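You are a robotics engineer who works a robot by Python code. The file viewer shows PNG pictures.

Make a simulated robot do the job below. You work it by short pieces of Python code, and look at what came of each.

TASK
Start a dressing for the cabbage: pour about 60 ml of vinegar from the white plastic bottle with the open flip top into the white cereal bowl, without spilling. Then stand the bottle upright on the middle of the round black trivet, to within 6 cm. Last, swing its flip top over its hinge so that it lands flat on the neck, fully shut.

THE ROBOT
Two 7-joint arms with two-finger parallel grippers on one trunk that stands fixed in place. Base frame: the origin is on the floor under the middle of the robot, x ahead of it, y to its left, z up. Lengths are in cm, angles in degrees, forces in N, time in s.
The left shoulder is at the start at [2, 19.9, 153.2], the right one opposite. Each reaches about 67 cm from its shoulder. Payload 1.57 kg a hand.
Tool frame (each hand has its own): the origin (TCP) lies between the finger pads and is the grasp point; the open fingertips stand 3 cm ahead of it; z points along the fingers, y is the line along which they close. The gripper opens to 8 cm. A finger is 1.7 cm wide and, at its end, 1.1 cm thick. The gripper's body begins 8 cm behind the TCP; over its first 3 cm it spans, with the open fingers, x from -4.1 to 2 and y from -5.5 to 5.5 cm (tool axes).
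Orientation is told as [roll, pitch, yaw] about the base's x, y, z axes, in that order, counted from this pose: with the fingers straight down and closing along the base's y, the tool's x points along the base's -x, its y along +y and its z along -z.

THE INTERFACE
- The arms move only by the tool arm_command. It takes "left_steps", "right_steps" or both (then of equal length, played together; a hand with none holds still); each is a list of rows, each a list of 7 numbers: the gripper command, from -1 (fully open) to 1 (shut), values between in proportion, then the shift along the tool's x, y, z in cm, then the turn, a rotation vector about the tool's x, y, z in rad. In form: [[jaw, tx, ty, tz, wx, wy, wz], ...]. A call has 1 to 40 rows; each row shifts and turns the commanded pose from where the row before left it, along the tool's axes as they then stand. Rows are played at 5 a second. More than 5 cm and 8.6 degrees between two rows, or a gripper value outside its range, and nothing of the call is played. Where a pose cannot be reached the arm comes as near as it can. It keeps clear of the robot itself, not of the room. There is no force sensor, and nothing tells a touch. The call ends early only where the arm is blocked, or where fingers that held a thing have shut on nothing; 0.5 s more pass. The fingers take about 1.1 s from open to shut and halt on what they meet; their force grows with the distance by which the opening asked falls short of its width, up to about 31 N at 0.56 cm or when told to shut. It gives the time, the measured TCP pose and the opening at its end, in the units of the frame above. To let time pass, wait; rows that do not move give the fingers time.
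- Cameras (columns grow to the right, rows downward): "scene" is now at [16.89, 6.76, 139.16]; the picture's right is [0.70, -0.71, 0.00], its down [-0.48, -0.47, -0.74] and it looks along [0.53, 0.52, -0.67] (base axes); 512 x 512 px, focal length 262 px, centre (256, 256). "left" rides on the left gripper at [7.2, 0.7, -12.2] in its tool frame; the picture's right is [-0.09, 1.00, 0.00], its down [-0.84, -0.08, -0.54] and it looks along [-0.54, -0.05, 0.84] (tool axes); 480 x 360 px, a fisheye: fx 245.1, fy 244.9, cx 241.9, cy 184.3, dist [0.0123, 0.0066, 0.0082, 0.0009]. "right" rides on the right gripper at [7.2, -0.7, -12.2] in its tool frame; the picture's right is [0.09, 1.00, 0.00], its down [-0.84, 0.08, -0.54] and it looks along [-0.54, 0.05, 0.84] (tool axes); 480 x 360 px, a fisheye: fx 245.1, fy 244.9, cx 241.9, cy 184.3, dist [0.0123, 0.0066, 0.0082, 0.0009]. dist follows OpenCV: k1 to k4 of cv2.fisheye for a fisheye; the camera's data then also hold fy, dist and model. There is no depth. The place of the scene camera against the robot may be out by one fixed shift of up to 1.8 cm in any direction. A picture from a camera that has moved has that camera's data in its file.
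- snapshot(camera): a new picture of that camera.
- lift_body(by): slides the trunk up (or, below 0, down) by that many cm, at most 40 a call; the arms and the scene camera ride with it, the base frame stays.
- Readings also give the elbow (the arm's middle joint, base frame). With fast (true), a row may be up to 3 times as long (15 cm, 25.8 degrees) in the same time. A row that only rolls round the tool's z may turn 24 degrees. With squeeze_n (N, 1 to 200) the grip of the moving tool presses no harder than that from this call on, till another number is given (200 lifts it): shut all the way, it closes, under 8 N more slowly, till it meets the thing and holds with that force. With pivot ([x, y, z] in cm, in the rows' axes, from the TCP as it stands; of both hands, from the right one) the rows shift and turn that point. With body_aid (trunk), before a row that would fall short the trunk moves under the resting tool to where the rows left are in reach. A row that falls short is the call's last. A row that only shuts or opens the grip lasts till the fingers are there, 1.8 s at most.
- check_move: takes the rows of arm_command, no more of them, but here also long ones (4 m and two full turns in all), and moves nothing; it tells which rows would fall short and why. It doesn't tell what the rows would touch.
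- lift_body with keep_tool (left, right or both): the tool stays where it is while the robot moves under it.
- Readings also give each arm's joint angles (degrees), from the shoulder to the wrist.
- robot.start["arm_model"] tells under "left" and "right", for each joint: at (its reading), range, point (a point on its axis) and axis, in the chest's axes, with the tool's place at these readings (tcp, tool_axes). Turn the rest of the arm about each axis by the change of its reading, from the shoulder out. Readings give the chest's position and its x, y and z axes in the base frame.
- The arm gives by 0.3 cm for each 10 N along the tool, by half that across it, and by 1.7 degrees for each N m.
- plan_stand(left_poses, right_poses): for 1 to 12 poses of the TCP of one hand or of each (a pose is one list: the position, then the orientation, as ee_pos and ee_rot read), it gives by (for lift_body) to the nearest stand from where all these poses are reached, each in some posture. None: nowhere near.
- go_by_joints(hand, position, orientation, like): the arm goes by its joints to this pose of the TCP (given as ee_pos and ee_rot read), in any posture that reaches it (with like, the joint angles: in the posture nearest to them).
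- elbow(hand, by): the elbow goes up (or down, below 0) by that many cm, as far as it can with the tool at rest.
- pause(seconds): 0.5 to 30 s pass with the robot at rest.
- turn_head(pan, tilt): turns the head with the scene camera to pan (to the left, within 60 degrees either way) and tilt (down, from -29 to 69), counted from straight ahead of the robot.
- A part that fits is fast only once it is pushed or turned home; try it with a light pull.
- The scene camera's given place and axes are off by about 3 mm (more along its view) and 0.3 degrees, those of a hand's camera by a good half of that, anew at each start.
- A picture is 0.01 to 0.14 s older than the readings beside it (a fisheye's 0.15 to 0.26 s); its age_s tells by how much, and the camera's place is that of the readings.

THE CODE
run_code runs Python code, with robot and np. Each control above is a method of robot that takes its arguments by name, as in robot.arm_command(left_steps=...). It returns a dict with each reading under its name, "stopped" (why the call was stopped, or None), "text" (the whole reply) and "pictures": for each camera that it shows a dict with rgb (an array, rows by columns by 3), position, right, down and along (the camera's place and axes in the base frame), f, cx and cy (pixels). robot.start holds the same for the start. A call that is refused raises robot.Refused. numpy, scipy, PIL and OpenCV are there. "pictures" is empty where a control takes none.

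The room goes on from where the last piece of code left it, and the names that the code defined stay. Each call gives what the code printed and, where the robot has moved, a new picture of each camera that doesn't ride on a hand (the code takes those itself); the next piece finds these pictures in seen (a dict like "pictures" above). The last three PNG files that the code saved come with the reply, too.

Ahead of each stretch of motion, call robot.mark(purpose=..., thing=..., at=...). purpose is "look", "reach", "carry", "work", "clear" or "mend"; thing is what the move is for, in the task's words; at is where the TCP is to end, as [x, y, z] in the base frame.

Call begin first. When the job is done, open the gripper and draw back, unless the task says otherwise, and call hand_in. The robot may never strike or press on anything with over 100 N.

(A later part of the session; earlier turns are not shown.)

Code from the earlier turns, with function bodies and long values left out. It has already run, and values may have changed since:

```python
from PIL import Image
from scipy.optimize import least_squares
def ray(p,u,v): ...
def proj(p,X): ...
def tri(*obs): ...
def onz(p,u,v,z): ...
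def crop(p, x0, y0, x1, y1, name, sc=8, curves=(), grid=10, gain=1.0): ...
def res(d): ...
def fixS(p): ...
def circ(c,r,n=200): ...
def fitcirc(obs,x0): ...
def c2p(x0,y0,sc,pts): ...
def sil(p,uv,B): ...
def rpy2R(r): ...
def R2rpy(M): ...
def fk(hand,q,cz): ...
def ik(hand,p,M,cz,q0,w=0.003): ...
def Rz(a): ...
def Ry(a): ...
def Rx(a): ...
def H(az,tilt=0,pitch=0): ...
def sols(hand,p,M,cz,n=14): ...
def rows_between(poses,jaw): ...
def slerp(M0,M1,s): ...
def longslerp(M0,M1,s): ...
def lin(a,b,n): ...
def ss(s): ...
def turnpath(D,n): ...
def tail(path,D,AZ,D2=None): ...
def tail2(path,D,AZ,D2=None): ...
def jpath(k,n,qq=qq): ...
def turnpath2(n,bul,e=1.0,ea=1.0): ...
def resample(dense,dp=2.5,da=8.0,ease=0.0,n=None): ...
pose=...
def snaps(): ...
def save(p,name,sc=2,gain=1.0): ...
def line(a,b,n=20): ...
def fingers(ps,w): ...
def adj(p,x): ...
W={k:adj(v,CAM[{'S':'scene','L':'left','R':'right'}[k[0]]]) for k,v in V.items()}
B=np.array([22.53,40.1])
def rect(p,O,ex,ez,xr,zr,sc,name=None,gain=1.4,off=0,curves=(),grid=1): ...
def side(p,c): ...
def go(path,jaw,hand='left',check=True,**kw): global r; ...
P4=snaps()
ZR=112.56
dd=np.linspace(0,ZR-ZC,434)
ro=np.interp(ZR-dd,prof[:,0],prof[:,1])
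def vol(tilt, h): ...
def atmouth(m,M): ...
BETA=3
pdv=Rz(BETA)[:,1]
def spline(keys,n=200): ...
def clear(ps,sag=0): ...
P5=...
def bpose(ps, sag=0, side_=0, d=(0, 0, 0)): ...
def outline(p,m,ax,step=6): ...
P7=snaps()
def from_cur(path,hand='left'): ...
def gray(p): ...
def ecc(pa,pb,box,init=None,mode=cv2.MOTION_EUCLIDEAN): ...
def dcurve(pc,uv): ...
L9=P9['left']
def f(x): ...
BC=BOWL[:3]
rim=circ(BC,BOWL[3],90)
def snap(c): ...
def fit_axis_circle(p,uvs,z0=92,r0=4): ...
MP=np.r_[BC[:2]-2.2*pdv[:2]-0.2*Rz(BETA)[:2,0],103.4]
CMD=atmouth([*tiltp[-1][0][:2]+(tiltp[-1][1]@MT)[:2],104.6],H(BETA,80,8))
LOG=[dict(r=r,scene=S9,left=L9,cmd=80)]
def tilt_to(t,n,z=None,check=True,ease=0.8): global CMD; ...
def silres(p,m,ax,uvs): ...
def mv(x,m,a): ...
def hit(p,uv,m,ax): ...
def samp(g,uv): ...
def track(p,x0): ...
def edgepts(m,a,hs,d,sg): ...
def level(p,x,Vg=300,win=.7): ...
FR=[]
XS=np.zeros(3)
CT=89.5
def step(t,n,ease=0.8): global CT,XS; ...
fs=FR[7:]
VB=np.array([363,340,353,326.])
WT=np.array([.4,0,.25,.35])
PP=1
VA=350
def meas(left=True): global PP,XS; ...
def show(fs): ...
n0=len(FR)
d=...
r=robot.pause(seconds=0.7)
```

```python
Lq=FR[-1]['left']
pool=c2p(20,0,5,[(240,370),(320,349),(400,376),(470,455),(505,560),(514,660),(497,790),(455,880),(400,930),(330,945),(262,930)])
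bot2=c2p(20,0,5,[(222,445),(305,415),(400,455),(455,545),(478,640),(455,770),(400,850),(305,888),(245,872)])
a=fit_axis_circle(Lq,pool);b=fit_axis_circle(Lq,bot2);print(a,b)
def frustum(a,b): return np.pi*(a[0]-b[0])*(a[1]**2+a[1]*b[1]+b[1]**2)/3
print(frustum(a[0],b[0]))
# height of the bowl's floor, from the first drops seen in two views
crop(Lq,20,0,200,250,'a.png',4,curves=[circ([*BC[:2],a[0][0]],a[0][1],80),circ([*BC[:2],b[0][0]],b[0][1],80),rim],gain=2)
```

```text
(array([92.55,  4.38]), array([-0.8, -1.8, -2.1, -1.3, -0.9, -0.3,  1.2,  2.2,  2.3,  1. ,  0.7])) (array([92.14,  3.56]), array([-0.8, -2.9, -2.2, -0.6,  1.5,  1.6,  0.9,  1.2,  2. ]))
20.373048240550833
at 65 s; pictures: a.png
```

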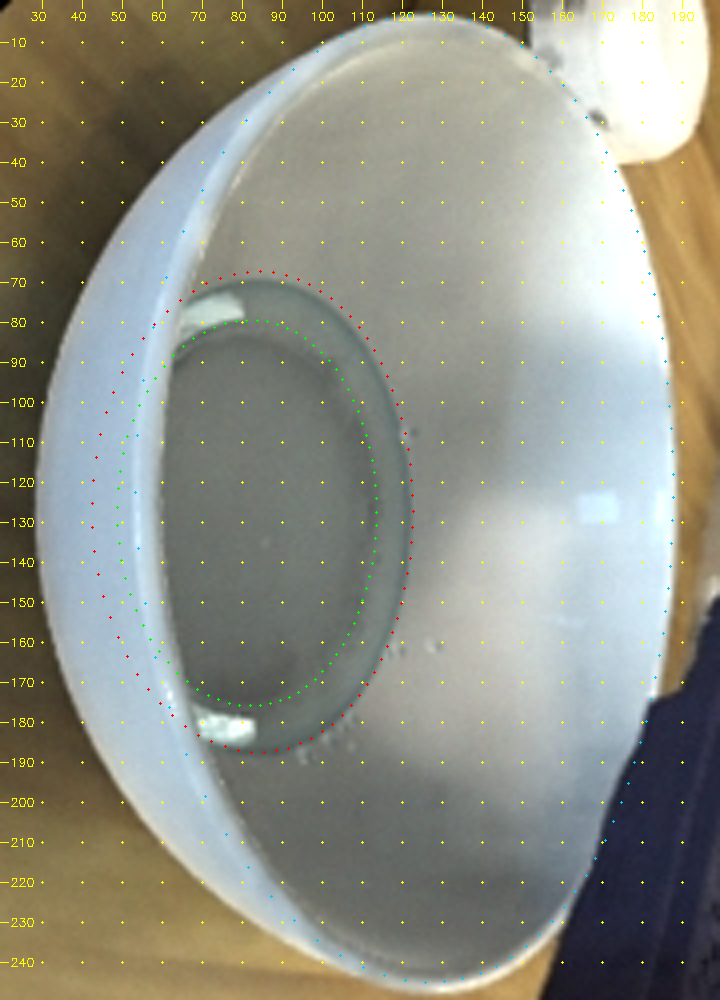

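```python
ims=[]
for p in (L9,LOG[1]['left'],FR[12]['left'],FR[15]['left'],FR[17]['left'],Lq):
    raw=rect(p,[BC[0],BC[1],91.8],[0,-1,0],[1,0,0],(-6,6),(-5,7),42,'t.png',gain=3.2,off=25)
    ims.append(np.array(Image.open('t.png')))
Image.fromarray(np.vstack([np.hstack(ims[:3]),np.hstack(ims[3:])])).save('a.png')
ims=[]
for p in (W['L0'],W['S0'],P5['left'],P7['left'],W['L1'],L9):
    raw=rect(p,[BC[0],BC[1],91.8],[0,-1,0],[1,0,0],(-6,6),(-5,7),42,'t.png',gain=3.2,off=25)
    ims.append(np.array(Image.open('t.png')))
Image.fromarray(np.vstack([np.hstack(ims[:3]),np.hstack(ims[3:])])).save('b.png')
ims=[]
for p in (L9,FR[12]['left'],Lq):
    raw=rect(p,[BC[0],BC[1],BC[2]],[0,-1,0],[1,0,0],(-9,9),(-9,9),30,'t.png',gain=1.8,off=10)
    ims.append(np.array(Image.open('t.png')))
Image.fromarray(np.hstack(ims)).save('c.png')
print(L9['position'],FR[12]['left']['position'],Lq['position'],P7['left']['position'])
```

```text
[ 49.30028081  32.99866878 108.21142709] [ 49.03203594  33.32021985 105.67377297] [ 49.08205602  33.94017021 105.66361835] [ 41.25746364  23.28044831 121.84876142]
at 65 s; pictures: b.png, t.png, c.png
```

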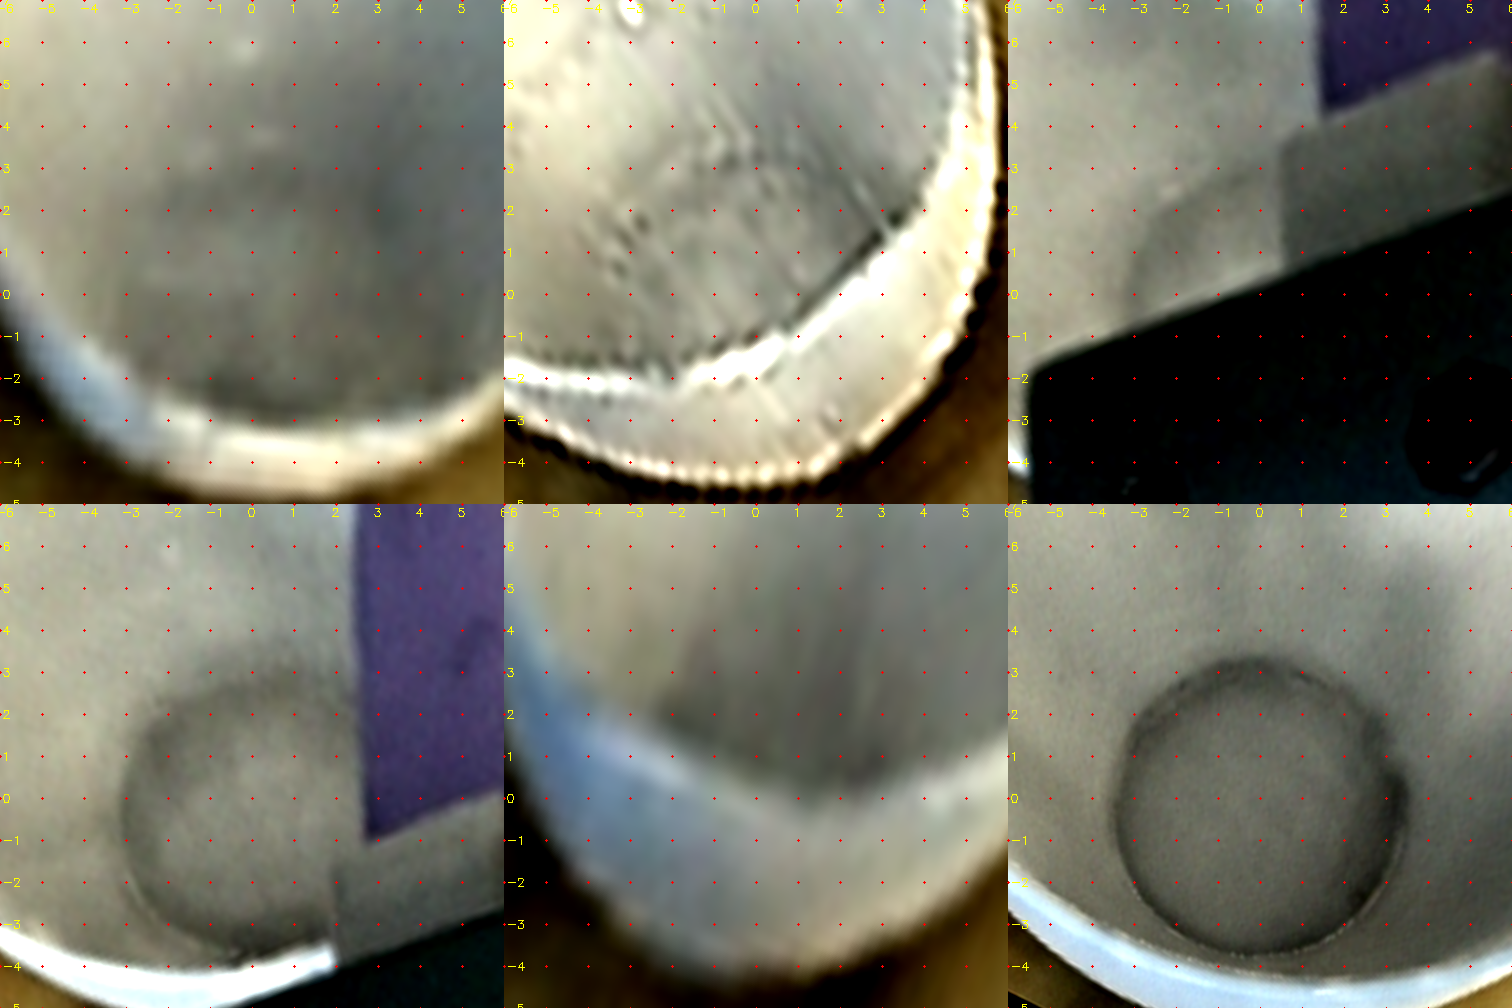

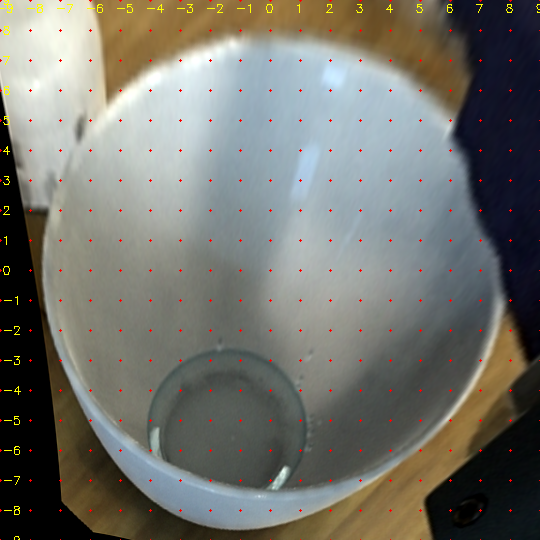

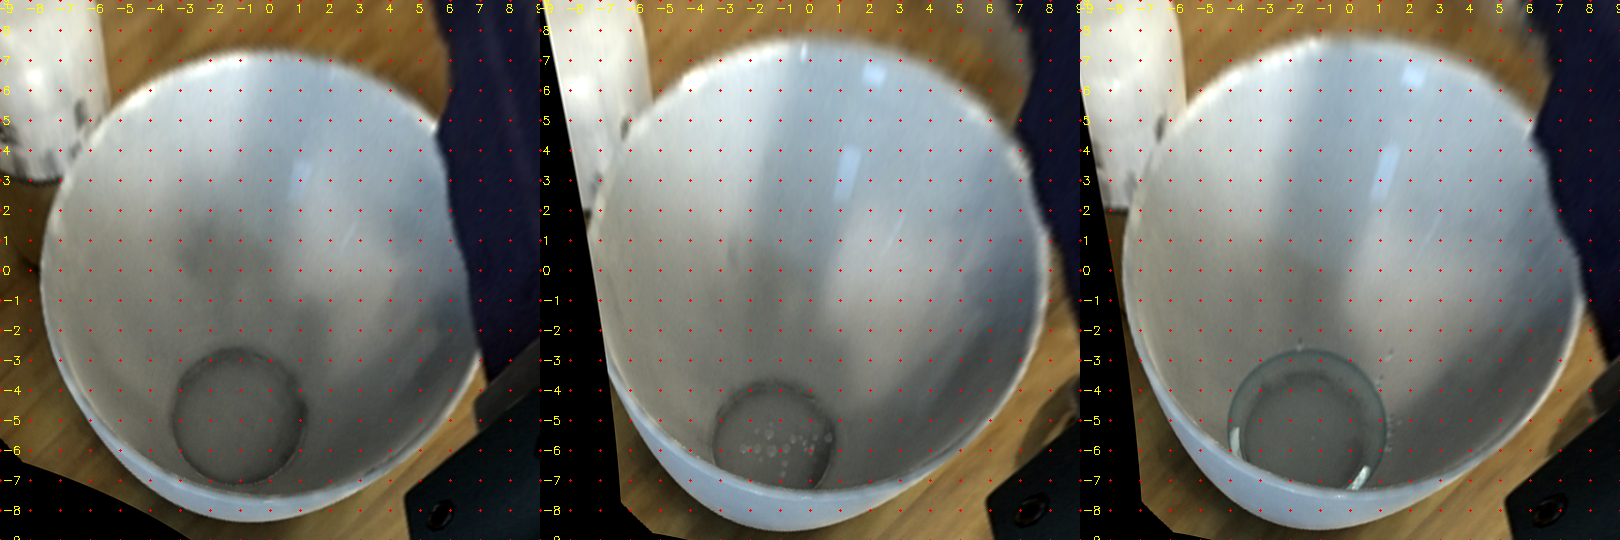

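View /workdir/runs/start0/a.png

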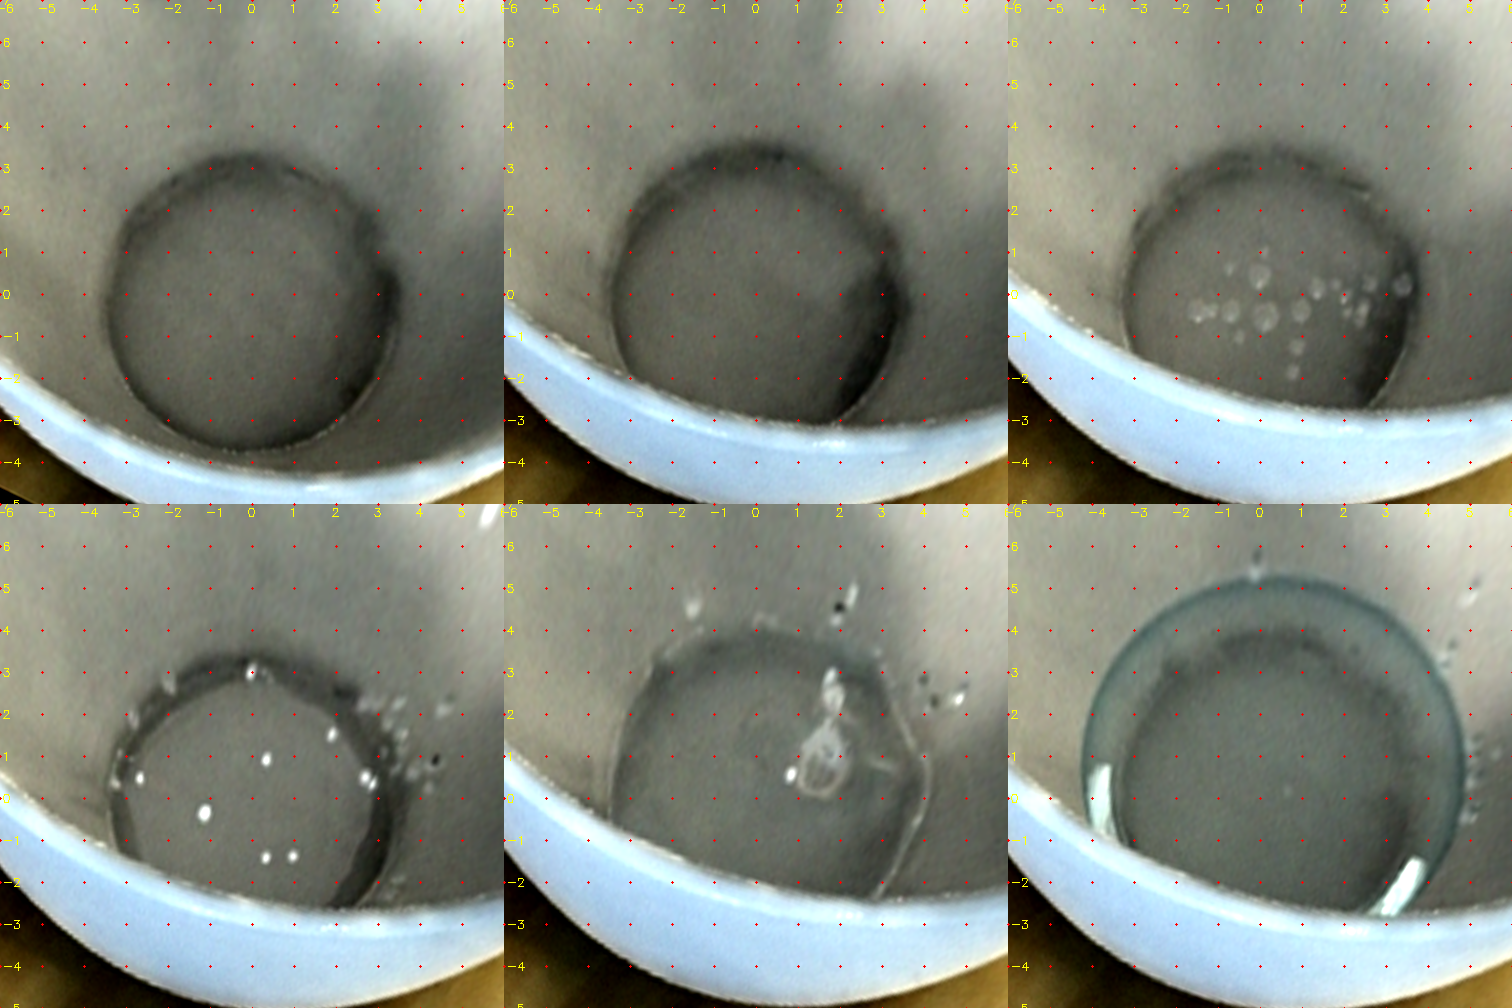

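```python
n0=len(FR);hold=0
try:
    step(97.4,3)
    r=robot.pause(seconds=1.5);d=meas()
    hold=int(np.clip(round(((59.5-d['P'])/3.6-1.8)/0.2),0,8));print('hold rows',hold)
finally:
    tgt=atmouth(MP,H(BETA,93.8,8))
    go([CMD]*hold+resample([CMD,tgt],1,1,0.5,n=3),1,check=False);CMD=tgt;XS=XS+[0,0,93.8-CT];CT=93.8
r=robot.pause(seconds=1.0);meas()
show([FR[n0-1],FR[n0],FR[-1]])
rect(FR[-1]['left'],[BC[0],BC[1],91.8],[0,-1,0],[1,0,0],(-7,7),(-5,8),60,'c.png',gain=3.2,off=25);
```

```text
t 65.9 stop None [ 61.46  27.37 103.67] err [ 0.    0.02 -0.03] [-0.29  0.15 -0.09] w 3.17 [38.9, 16.8, -13.5, 58.6, -1.4, -13.8, -59.6] [18.51, 26.28, 107.14] [-0.13, -0.01, 123.34]
22 67.7 97.4 tilt 92.38 h -0.59 P 45.8 [43.  0. 45. 47.] [ 7.  9.  8. 15.] 0.17
hold rows 8
t 71.4 stop None [ 61.46  27.39 103.47] err [ 0.01  0.05 -0.17] [-0.22  0.06 -0.05] w 3.17 [39.1, 17.4, -14.7, 58.4, -2.5, -13.8, -60.8] [18.42, 26.53, 106.79] [-0.13, 0.0, 123.34]
23 72.7 93.8 tilt 88.79 h -1.46 P 61.2 [59. 75. 57. 63.] [ 9. 15.  4. 10.] 0.14
at 73 s; pictures: scene, a.png, b.png, c.png
```

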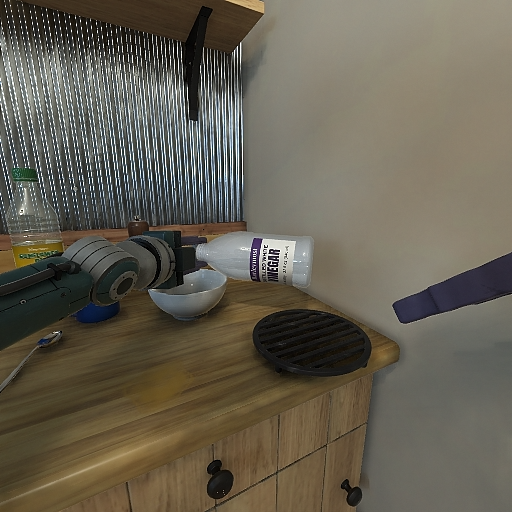

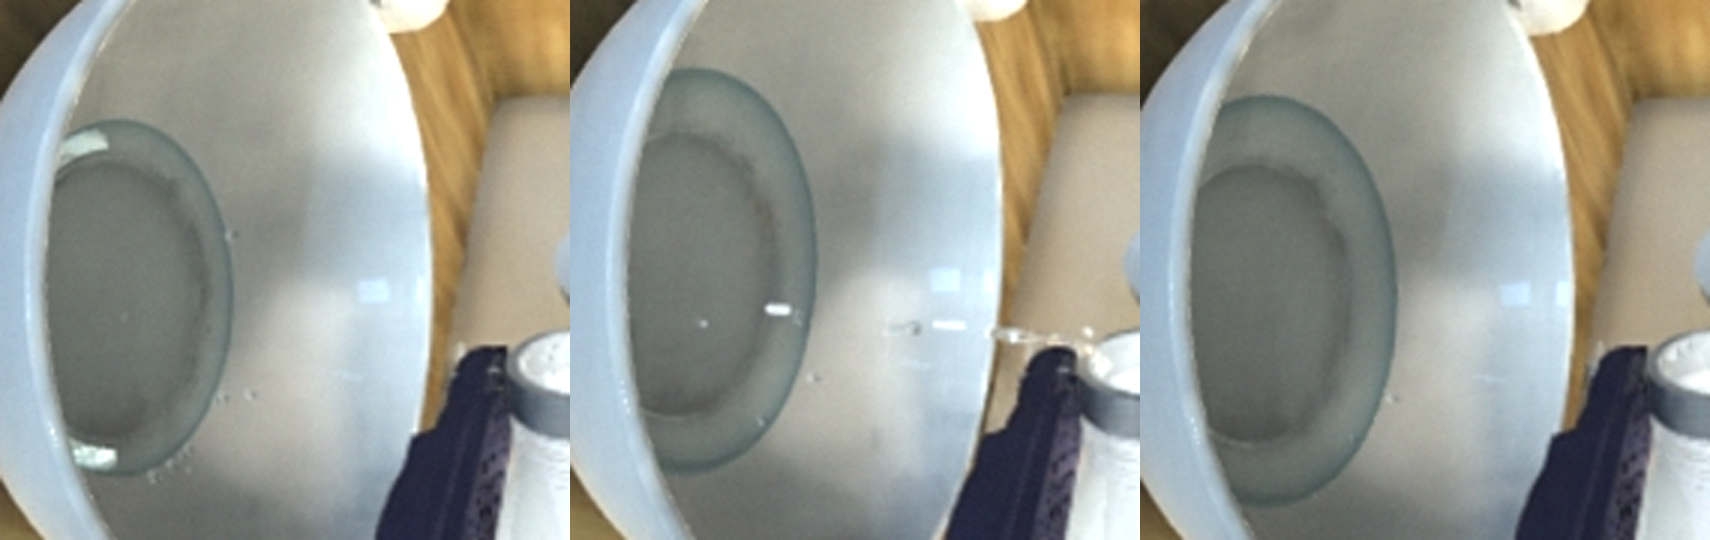

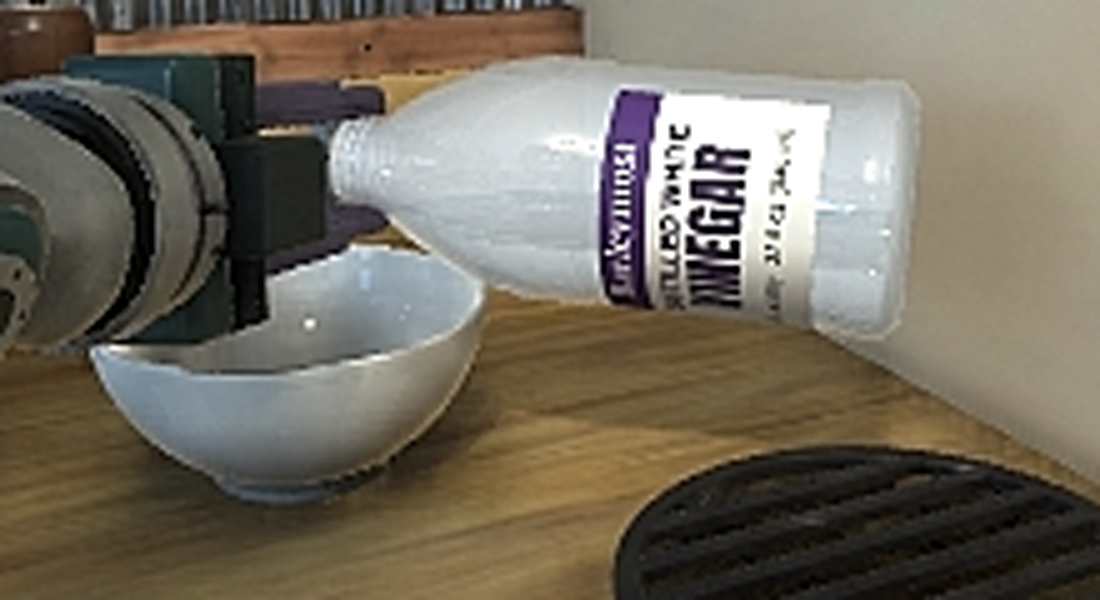

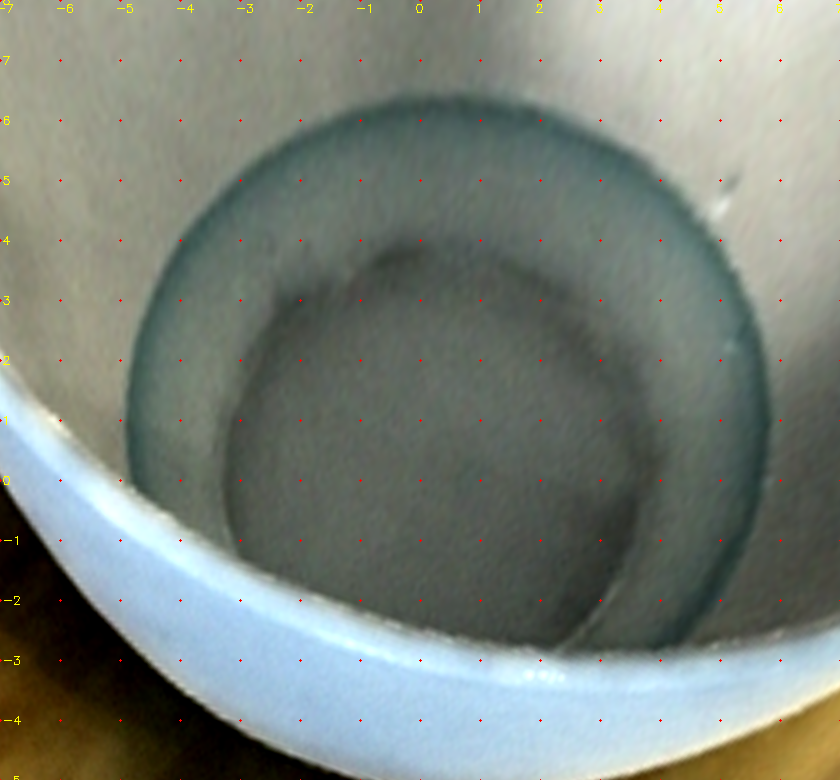

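```python
Sn=FR[-1]['scene'];Rn=snap('right')
ims=[]
for p in (W['S0'],P5['scene'],Sn,W['R0'],P5['right'],Rn):
    rect(p,[58.8,5.9,92.8],[.707,-.707,0],[.707,.707,0],(-12,12),(-12,12),22,'a.png',gain=3.0,off=0,curves=[circ([0,0,0],9.0,60)[:,:2]],grid=2)
    ims.append(np.array(Image.open('a.png')))
Image.fromarray(np.vstack([np.hstack(ims[:3]),np.hstack(ims[3:])])).save('a.png')
crop(Sn,245,300,405,385,'b.png',8,gain=2.5)
```

```text
at 73 s; pictures: a.png, b.png
```

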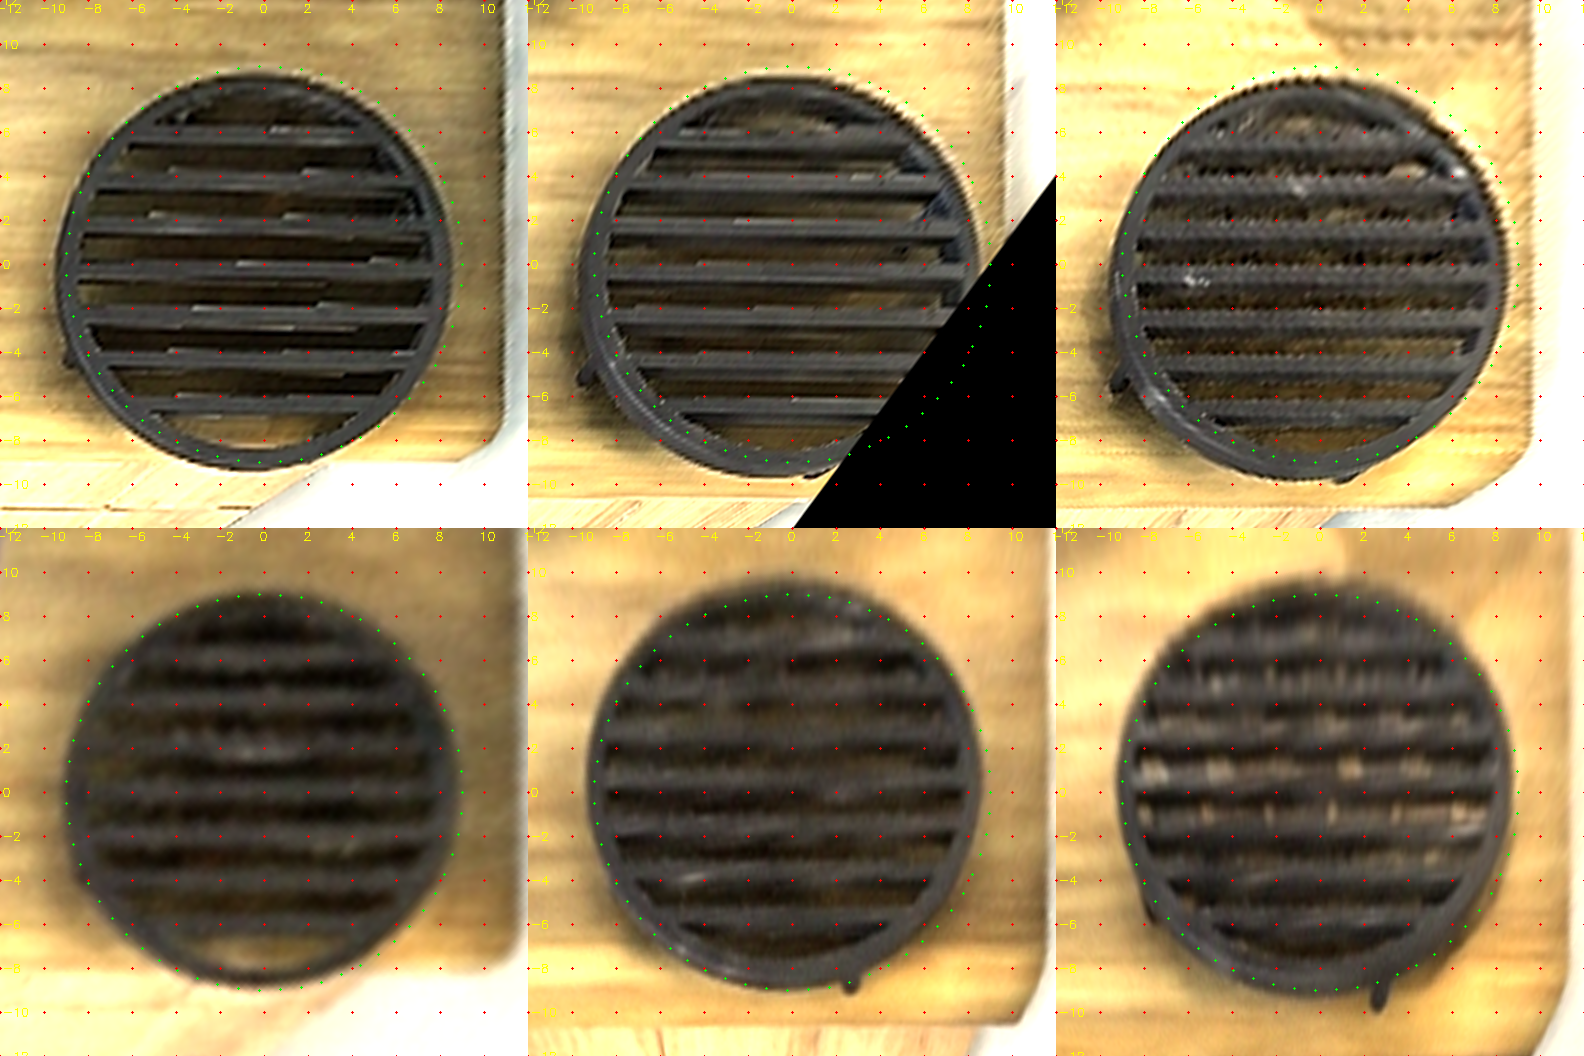

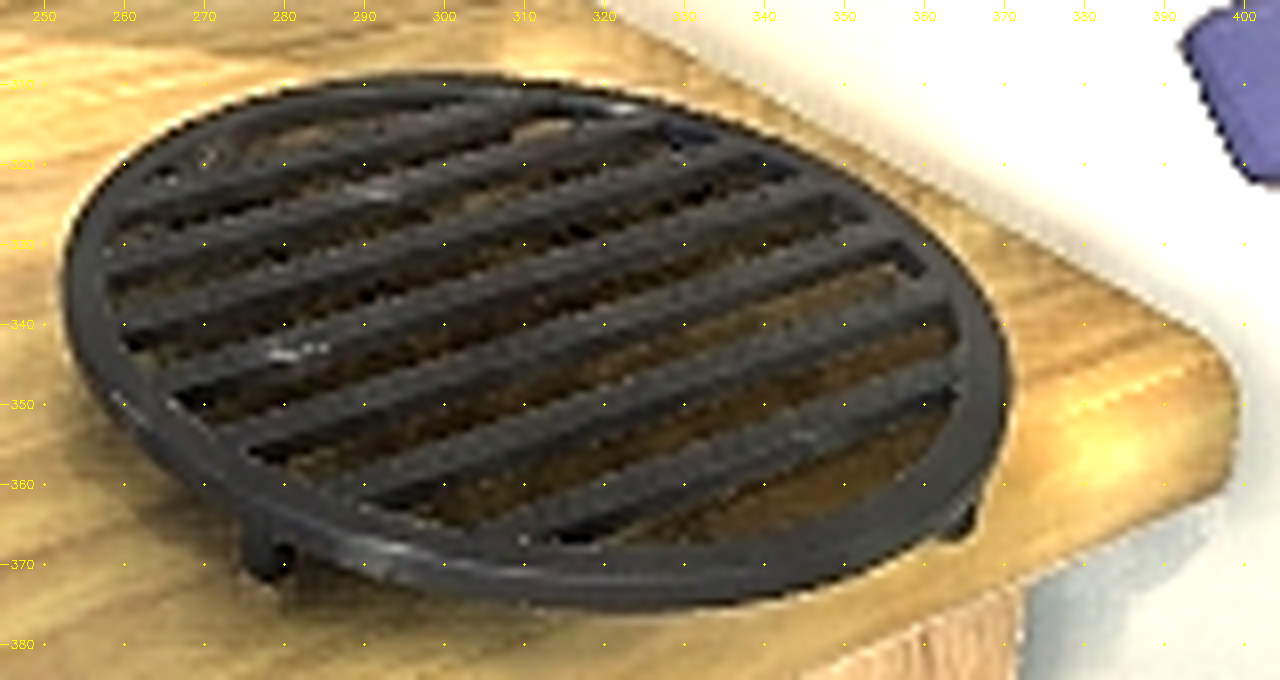

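```python
T=np.array([59.1,8.1]);ZT=93.0;AZP=-42
KB=[[0,*MP,BETA,93.8,8],[1,62.4,28,106.6,BETA,76,7],[2.2,61,23,113,-7,52,5],[3.5,59.8,15,117.2,-25,25,2],[4.6,*T,117.0,AZP,4,0]]
back=spline(KB)
print([clear(p,5) for p in back[::14]],clear(back[-1],4))
path=resample(back,1.5,4.0,0.9);print(len(path))
dn=atmouth([*T,ZT+21.6],H(AZP,4,0));ret=(dn[0]-12*dn[1][:,2],dn[1])
print(robot.check_move(left_steps=rows_between(resample(back,3,6)+lin(back[-1],dn,2)+lin(dn,ret,4),1))['text'])
q=np.array(r['left_joint angles'])
for p,M in path[::4]:
    q,e=ik('left',p,M,123.34,q,w=0.01);print(q.round(),round(e,2))
```

```text
[(98.5, 1.7, 7.6), (97.4, 1.8, 7.8), (96.5, 2.0, 8.1), (95.8, 2.3, 8.4), (95.4, 3.0, 8.9), (95.4, 4.3, 9.6), (95.6, 5.7, 10.4), (95.5, 6.8, 11.1), (95.6, 7.9, 11.7), (95.8, 8.8, 12.2), (95.8, 9.3, 12.4), (95.6, 9.5, 12.3), (95.3, 9.6, 11.9), (95.3, 9.7, 11.2), (95.4, 9.9, 10.0)] (95.4, 10.3, 9.7)
40
every row is in reach
[ 39.  18. -15.  59.  -2. -14. -61.] 0.0
[ 39.  18. -16.  60.  -3. -15. -62.] 0.0
[ 40.  21. -19.  64.  -5. -18. -65.] 0.0
[ 41.  25. -25.  70.  -5. -23. -71.] 0.01
[ 45.  33. -36.  79.   3. -26. -79.] 0.02
[ 52.  39. -46.  83.   9. -24. -87.] 0.02
[ 61.  43. -59.  84.  13. -17. -95.] 0.02
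[ 68.  42. -70.  80.  13.  -7. -99.] 0.02
[  72.   40.  -76.   74.    9.    3. -102.] 0.01
[  74.   37.  -79.   69.    7.   10. -104.] 0.01
at 73 s; pictures: scene
```

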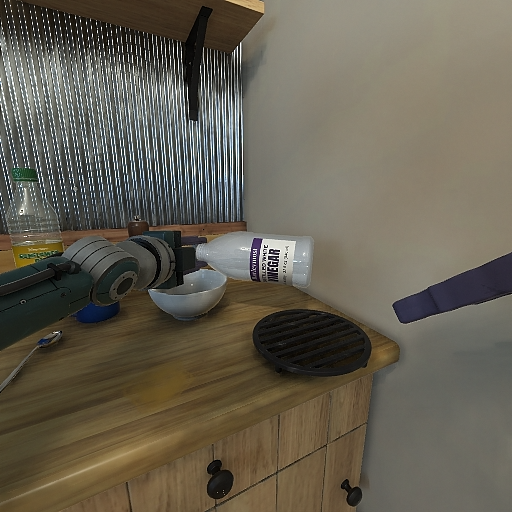

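```python
robot.mark(purpose='carry',thing='white plastic bottle onto the round black trivet',at=dn[0].tolist())
path=resample(back,1.5,4.0,0.9,n=34)
go(path,1);CMD=path[-1]
PA=snaps();rA=r
crop(PA['scene'],240,180,370,380,'a.png',5,curves=[outline(PA['scene'],*bpose(pose(r),4))],gain=1.3)
crop(PA['right'],190,50,320,270,'b.png',5,curves=[outline(PA['right'],*bpose(pose(r),4))],gain=1.5)
save(PA['left'],'c.png',2,1.3)
```

```text
t 80.0 stop None [ 58.19   8.95 116.12] err [0.03 0.1  0.16] [0.3  0.02 0.2 ] w 3.17 [74.6, 35.7, -80.0, 66.6, 8.1, 12.2, -106.6] [22.09, 31.79, 118.34] [-0.13, 0.0, 123.35]
at 80 s; pictures: scene, a.png, b.png, c.png
```

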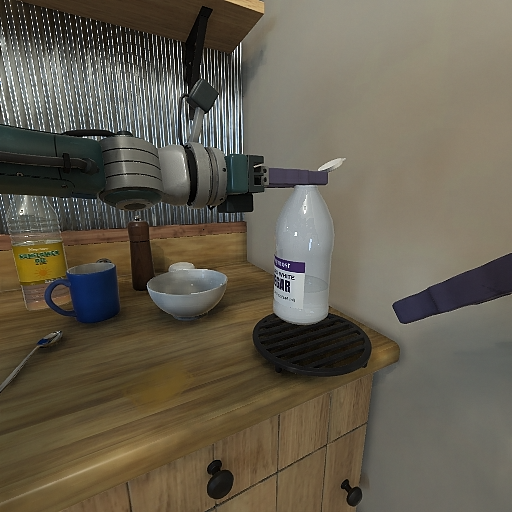

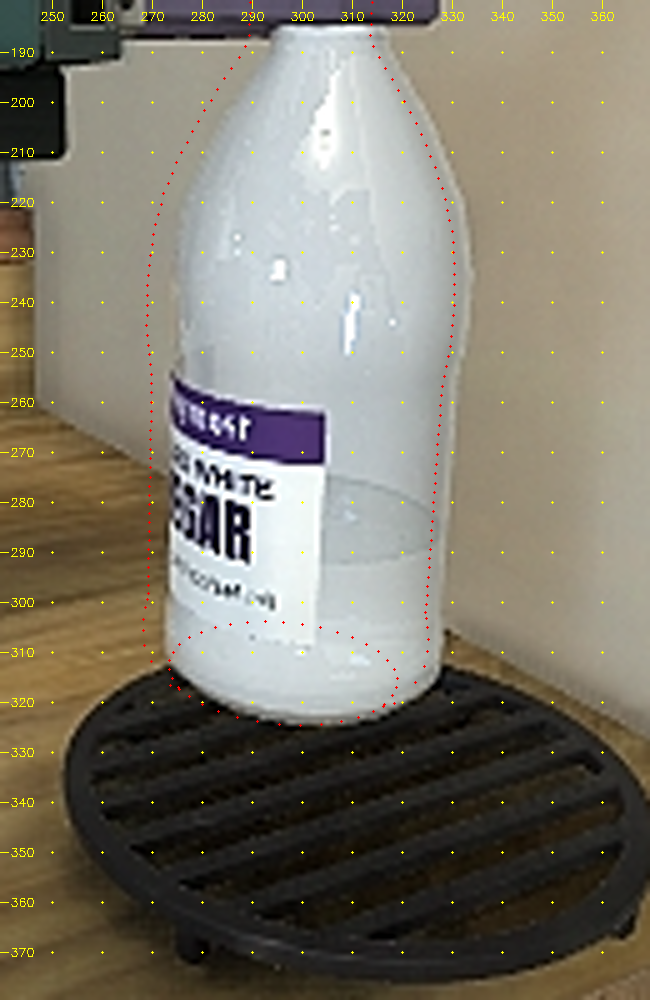

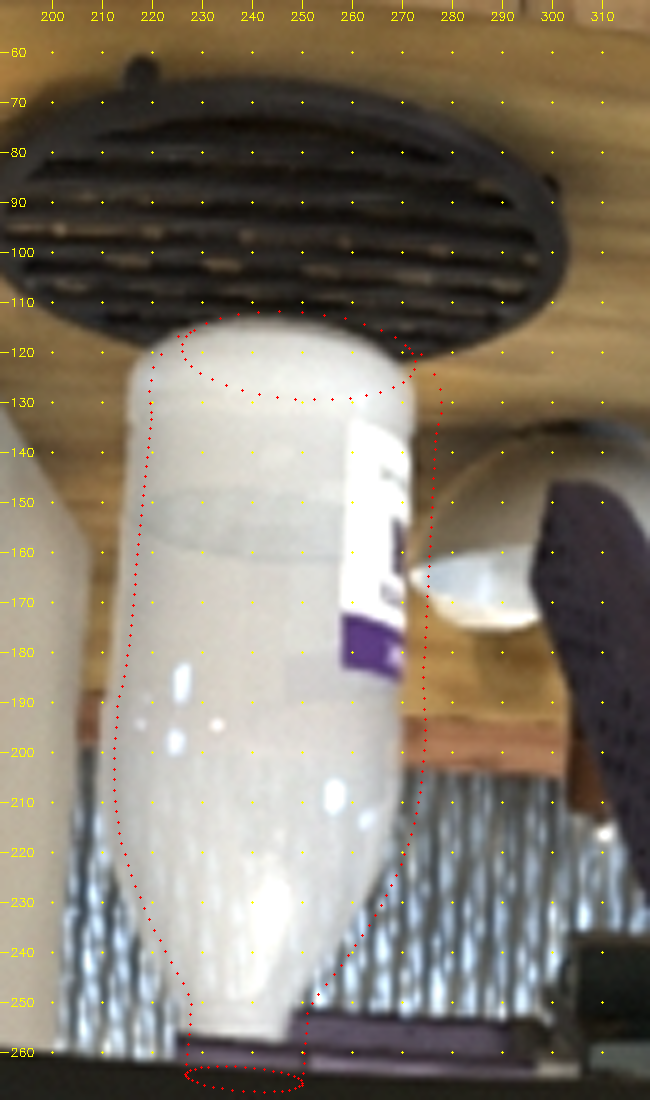

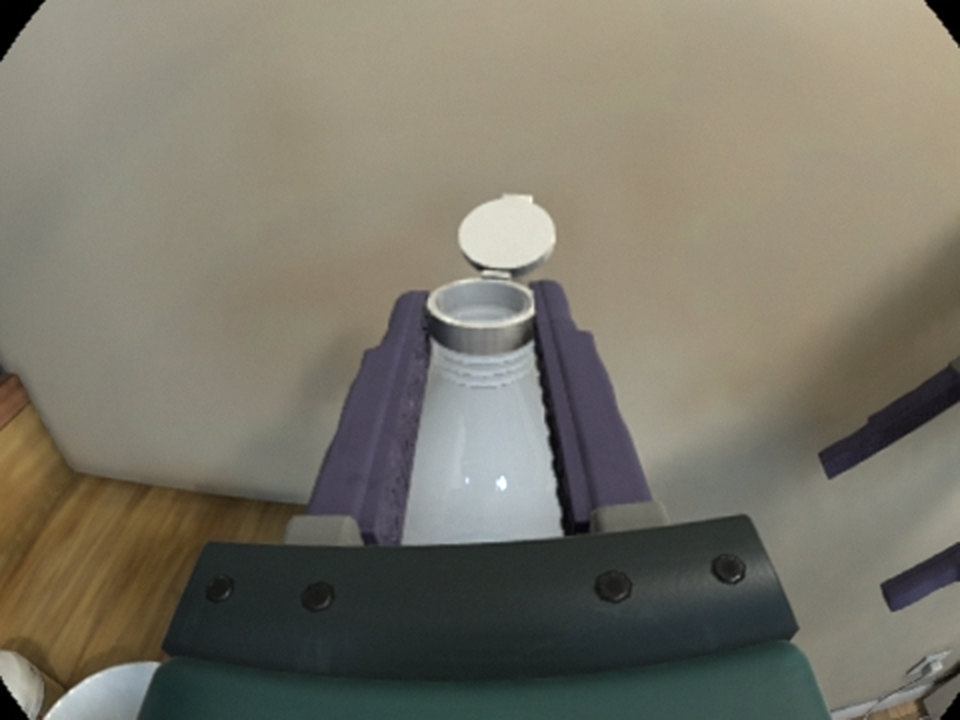

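```python
sS=c2p(240,180,5,[(268,38),(225,100),(192,170),(176,260),(171,400),(167,560),(165,640),(388,38),(428,100),(458,170),(472,260),(455,420),(446,570),(443,640),(310,724),(220,706),(400,706)])
sR=c2p(190,50,5,[(127,400),(122,500),(110,650),(99,790),(115,880),(160,960),(186,1005),(416,400),(412,500),(405,650),(402,780),(378,880),(330,960),(270,317),(180,340),(370,345)])
def axv(x): a=np.array([x[0],x[1],1.]);return a/np.linalg.norm(a)
def silres2(p,m,ax,uvs,sc=1.0):
    out=[]
    for uv in uvs:
        o_,d_=ray(p,*uv);t=np.linspace(-12,12,961)+((m-10*ax-o_)@d_);X=o_+t[:,None]*d_-m
        d=-X@ax;rr=np.linalg.norm(X+d[:,None]*ax,axis=1)
        out.append(np.maximum(rr-sc*np.interp(d,dd,ro),d-dd[-1]).min())
    return np.array(out)
o=least_squares(lambda x:np.r_[silres2(PA['scene'],x[:3],axv(x[3:5]),sS,x[5]),silres2(PA['right'],x[:3],axv(x[3:5]),sR,x[5])],[59.5,7.7,117,0,0,1],diff_step=None)
print(o.x.round(3),np.degrees(o.x[3:5]),o.fun.round(2),bpose(pose(r),4))
mA=o.x[:3];aA=axv(o.x[3:5])
ims=[]
for p,m in ((W['S2'],np.r_[B,ZR]),(W['L2'],np.r_[B,ZR]),(PA['scene'],mA),(PA['right'],mA)):
    rect(p,m,side(p,m),[0,0,1],(-5,5),(-26,-10),40,'a.png',gain=2.5,off=50);ims.append(np.array(Image.open('a.png')))
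Image.fromarray(np.hstack(ims)).save('a.png')
```

```text
[ 58.751   7.547 117.312  -0.047  -0.008   0.981] [-2.69921659 -0.48558384] [-0.02  0.11  0.03 -0.16  0.05  0.1   0.08 -0.12  0.07  0.06 -0.   -0.02  0.07  0.02  0.17  0.25  0.2   0.01  0.06  0.08  0.04  0.1  -0.14 -0.18  0.07  0.12
  0.02 -0.08 -0.08 -0.18 -0.11 -0.42 -0.29] (array([ 59.08355085,   8.14901307, 117.15999366]), array([-0.00232209, -0.00260625,  0.99999391]))
at 80 s; pictures: a.png
```

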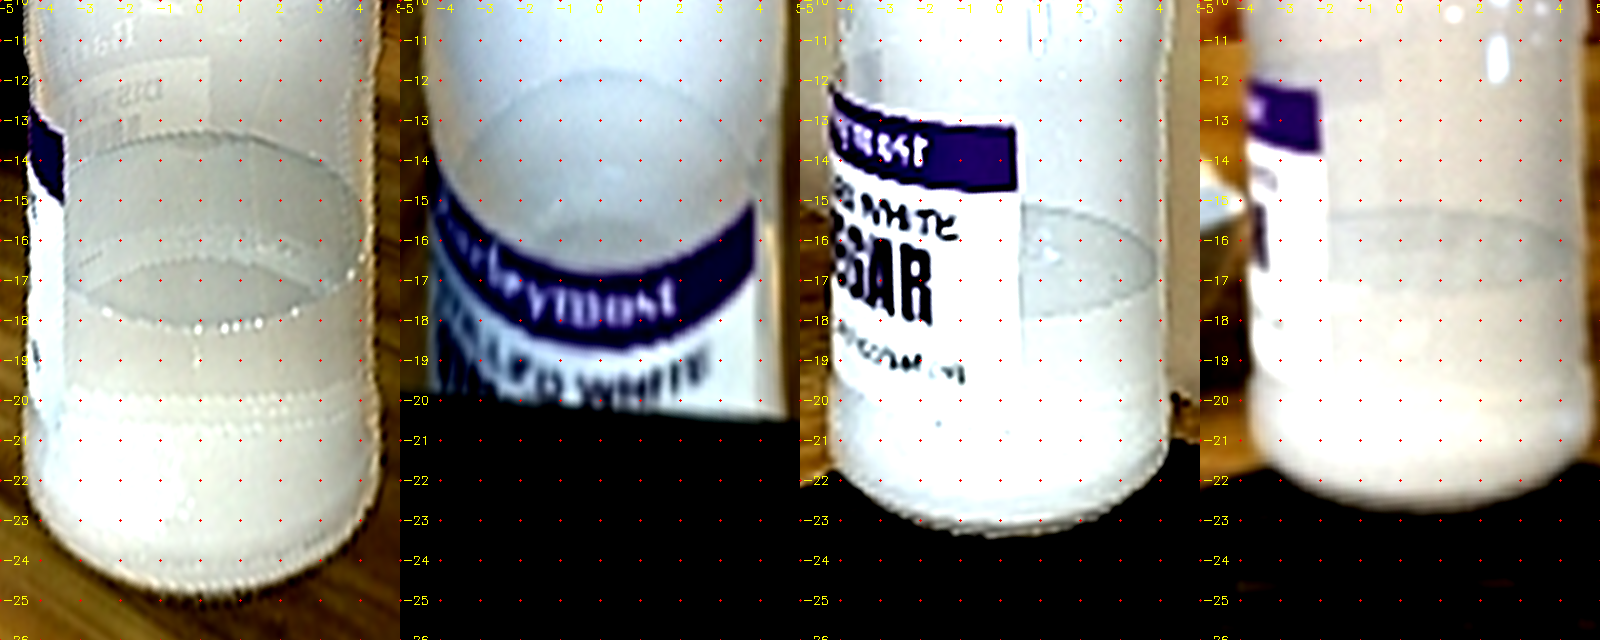

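```python
print(PA['scene']['position'],PA['right']['position'],W['S2']['position'])
Image.fromarray(np.hstack([crop(p,205,90,285,200,None,6,gain=g,grid=10) for p,g in ((P4['left'],1.5),(FR[-1]['left'],1.6),(PA['left'],1.3))])).save('a.png')
def enh(p,box,sc,lo,hi):
    q=dict(p);q['rgb']=np.clip((p['rgb'].astype(float)-lo)*255/(hi-lo),0,255).astype(np.uint8);return crop(q,*box,None,sc)
Image.fromarray(np.hstack([enh(PA['scene'],(265,245,335,330),11,60,220),enh(PA['right'],(210,108,280,193),11,60,190)])).save('b.png')
Image.fromarray(enh(W['S2'],(40,190,150,290),10,60,190)).save('c.png')
```

```text
[ 20.69842817   2.54912904 114.46322669] [ 33.8341495  -16.70017706 109.58762341] [ 17.16777238   5.83725313 117.34083815]
at 80 s; pictures: a.png, b.png, c.png
```

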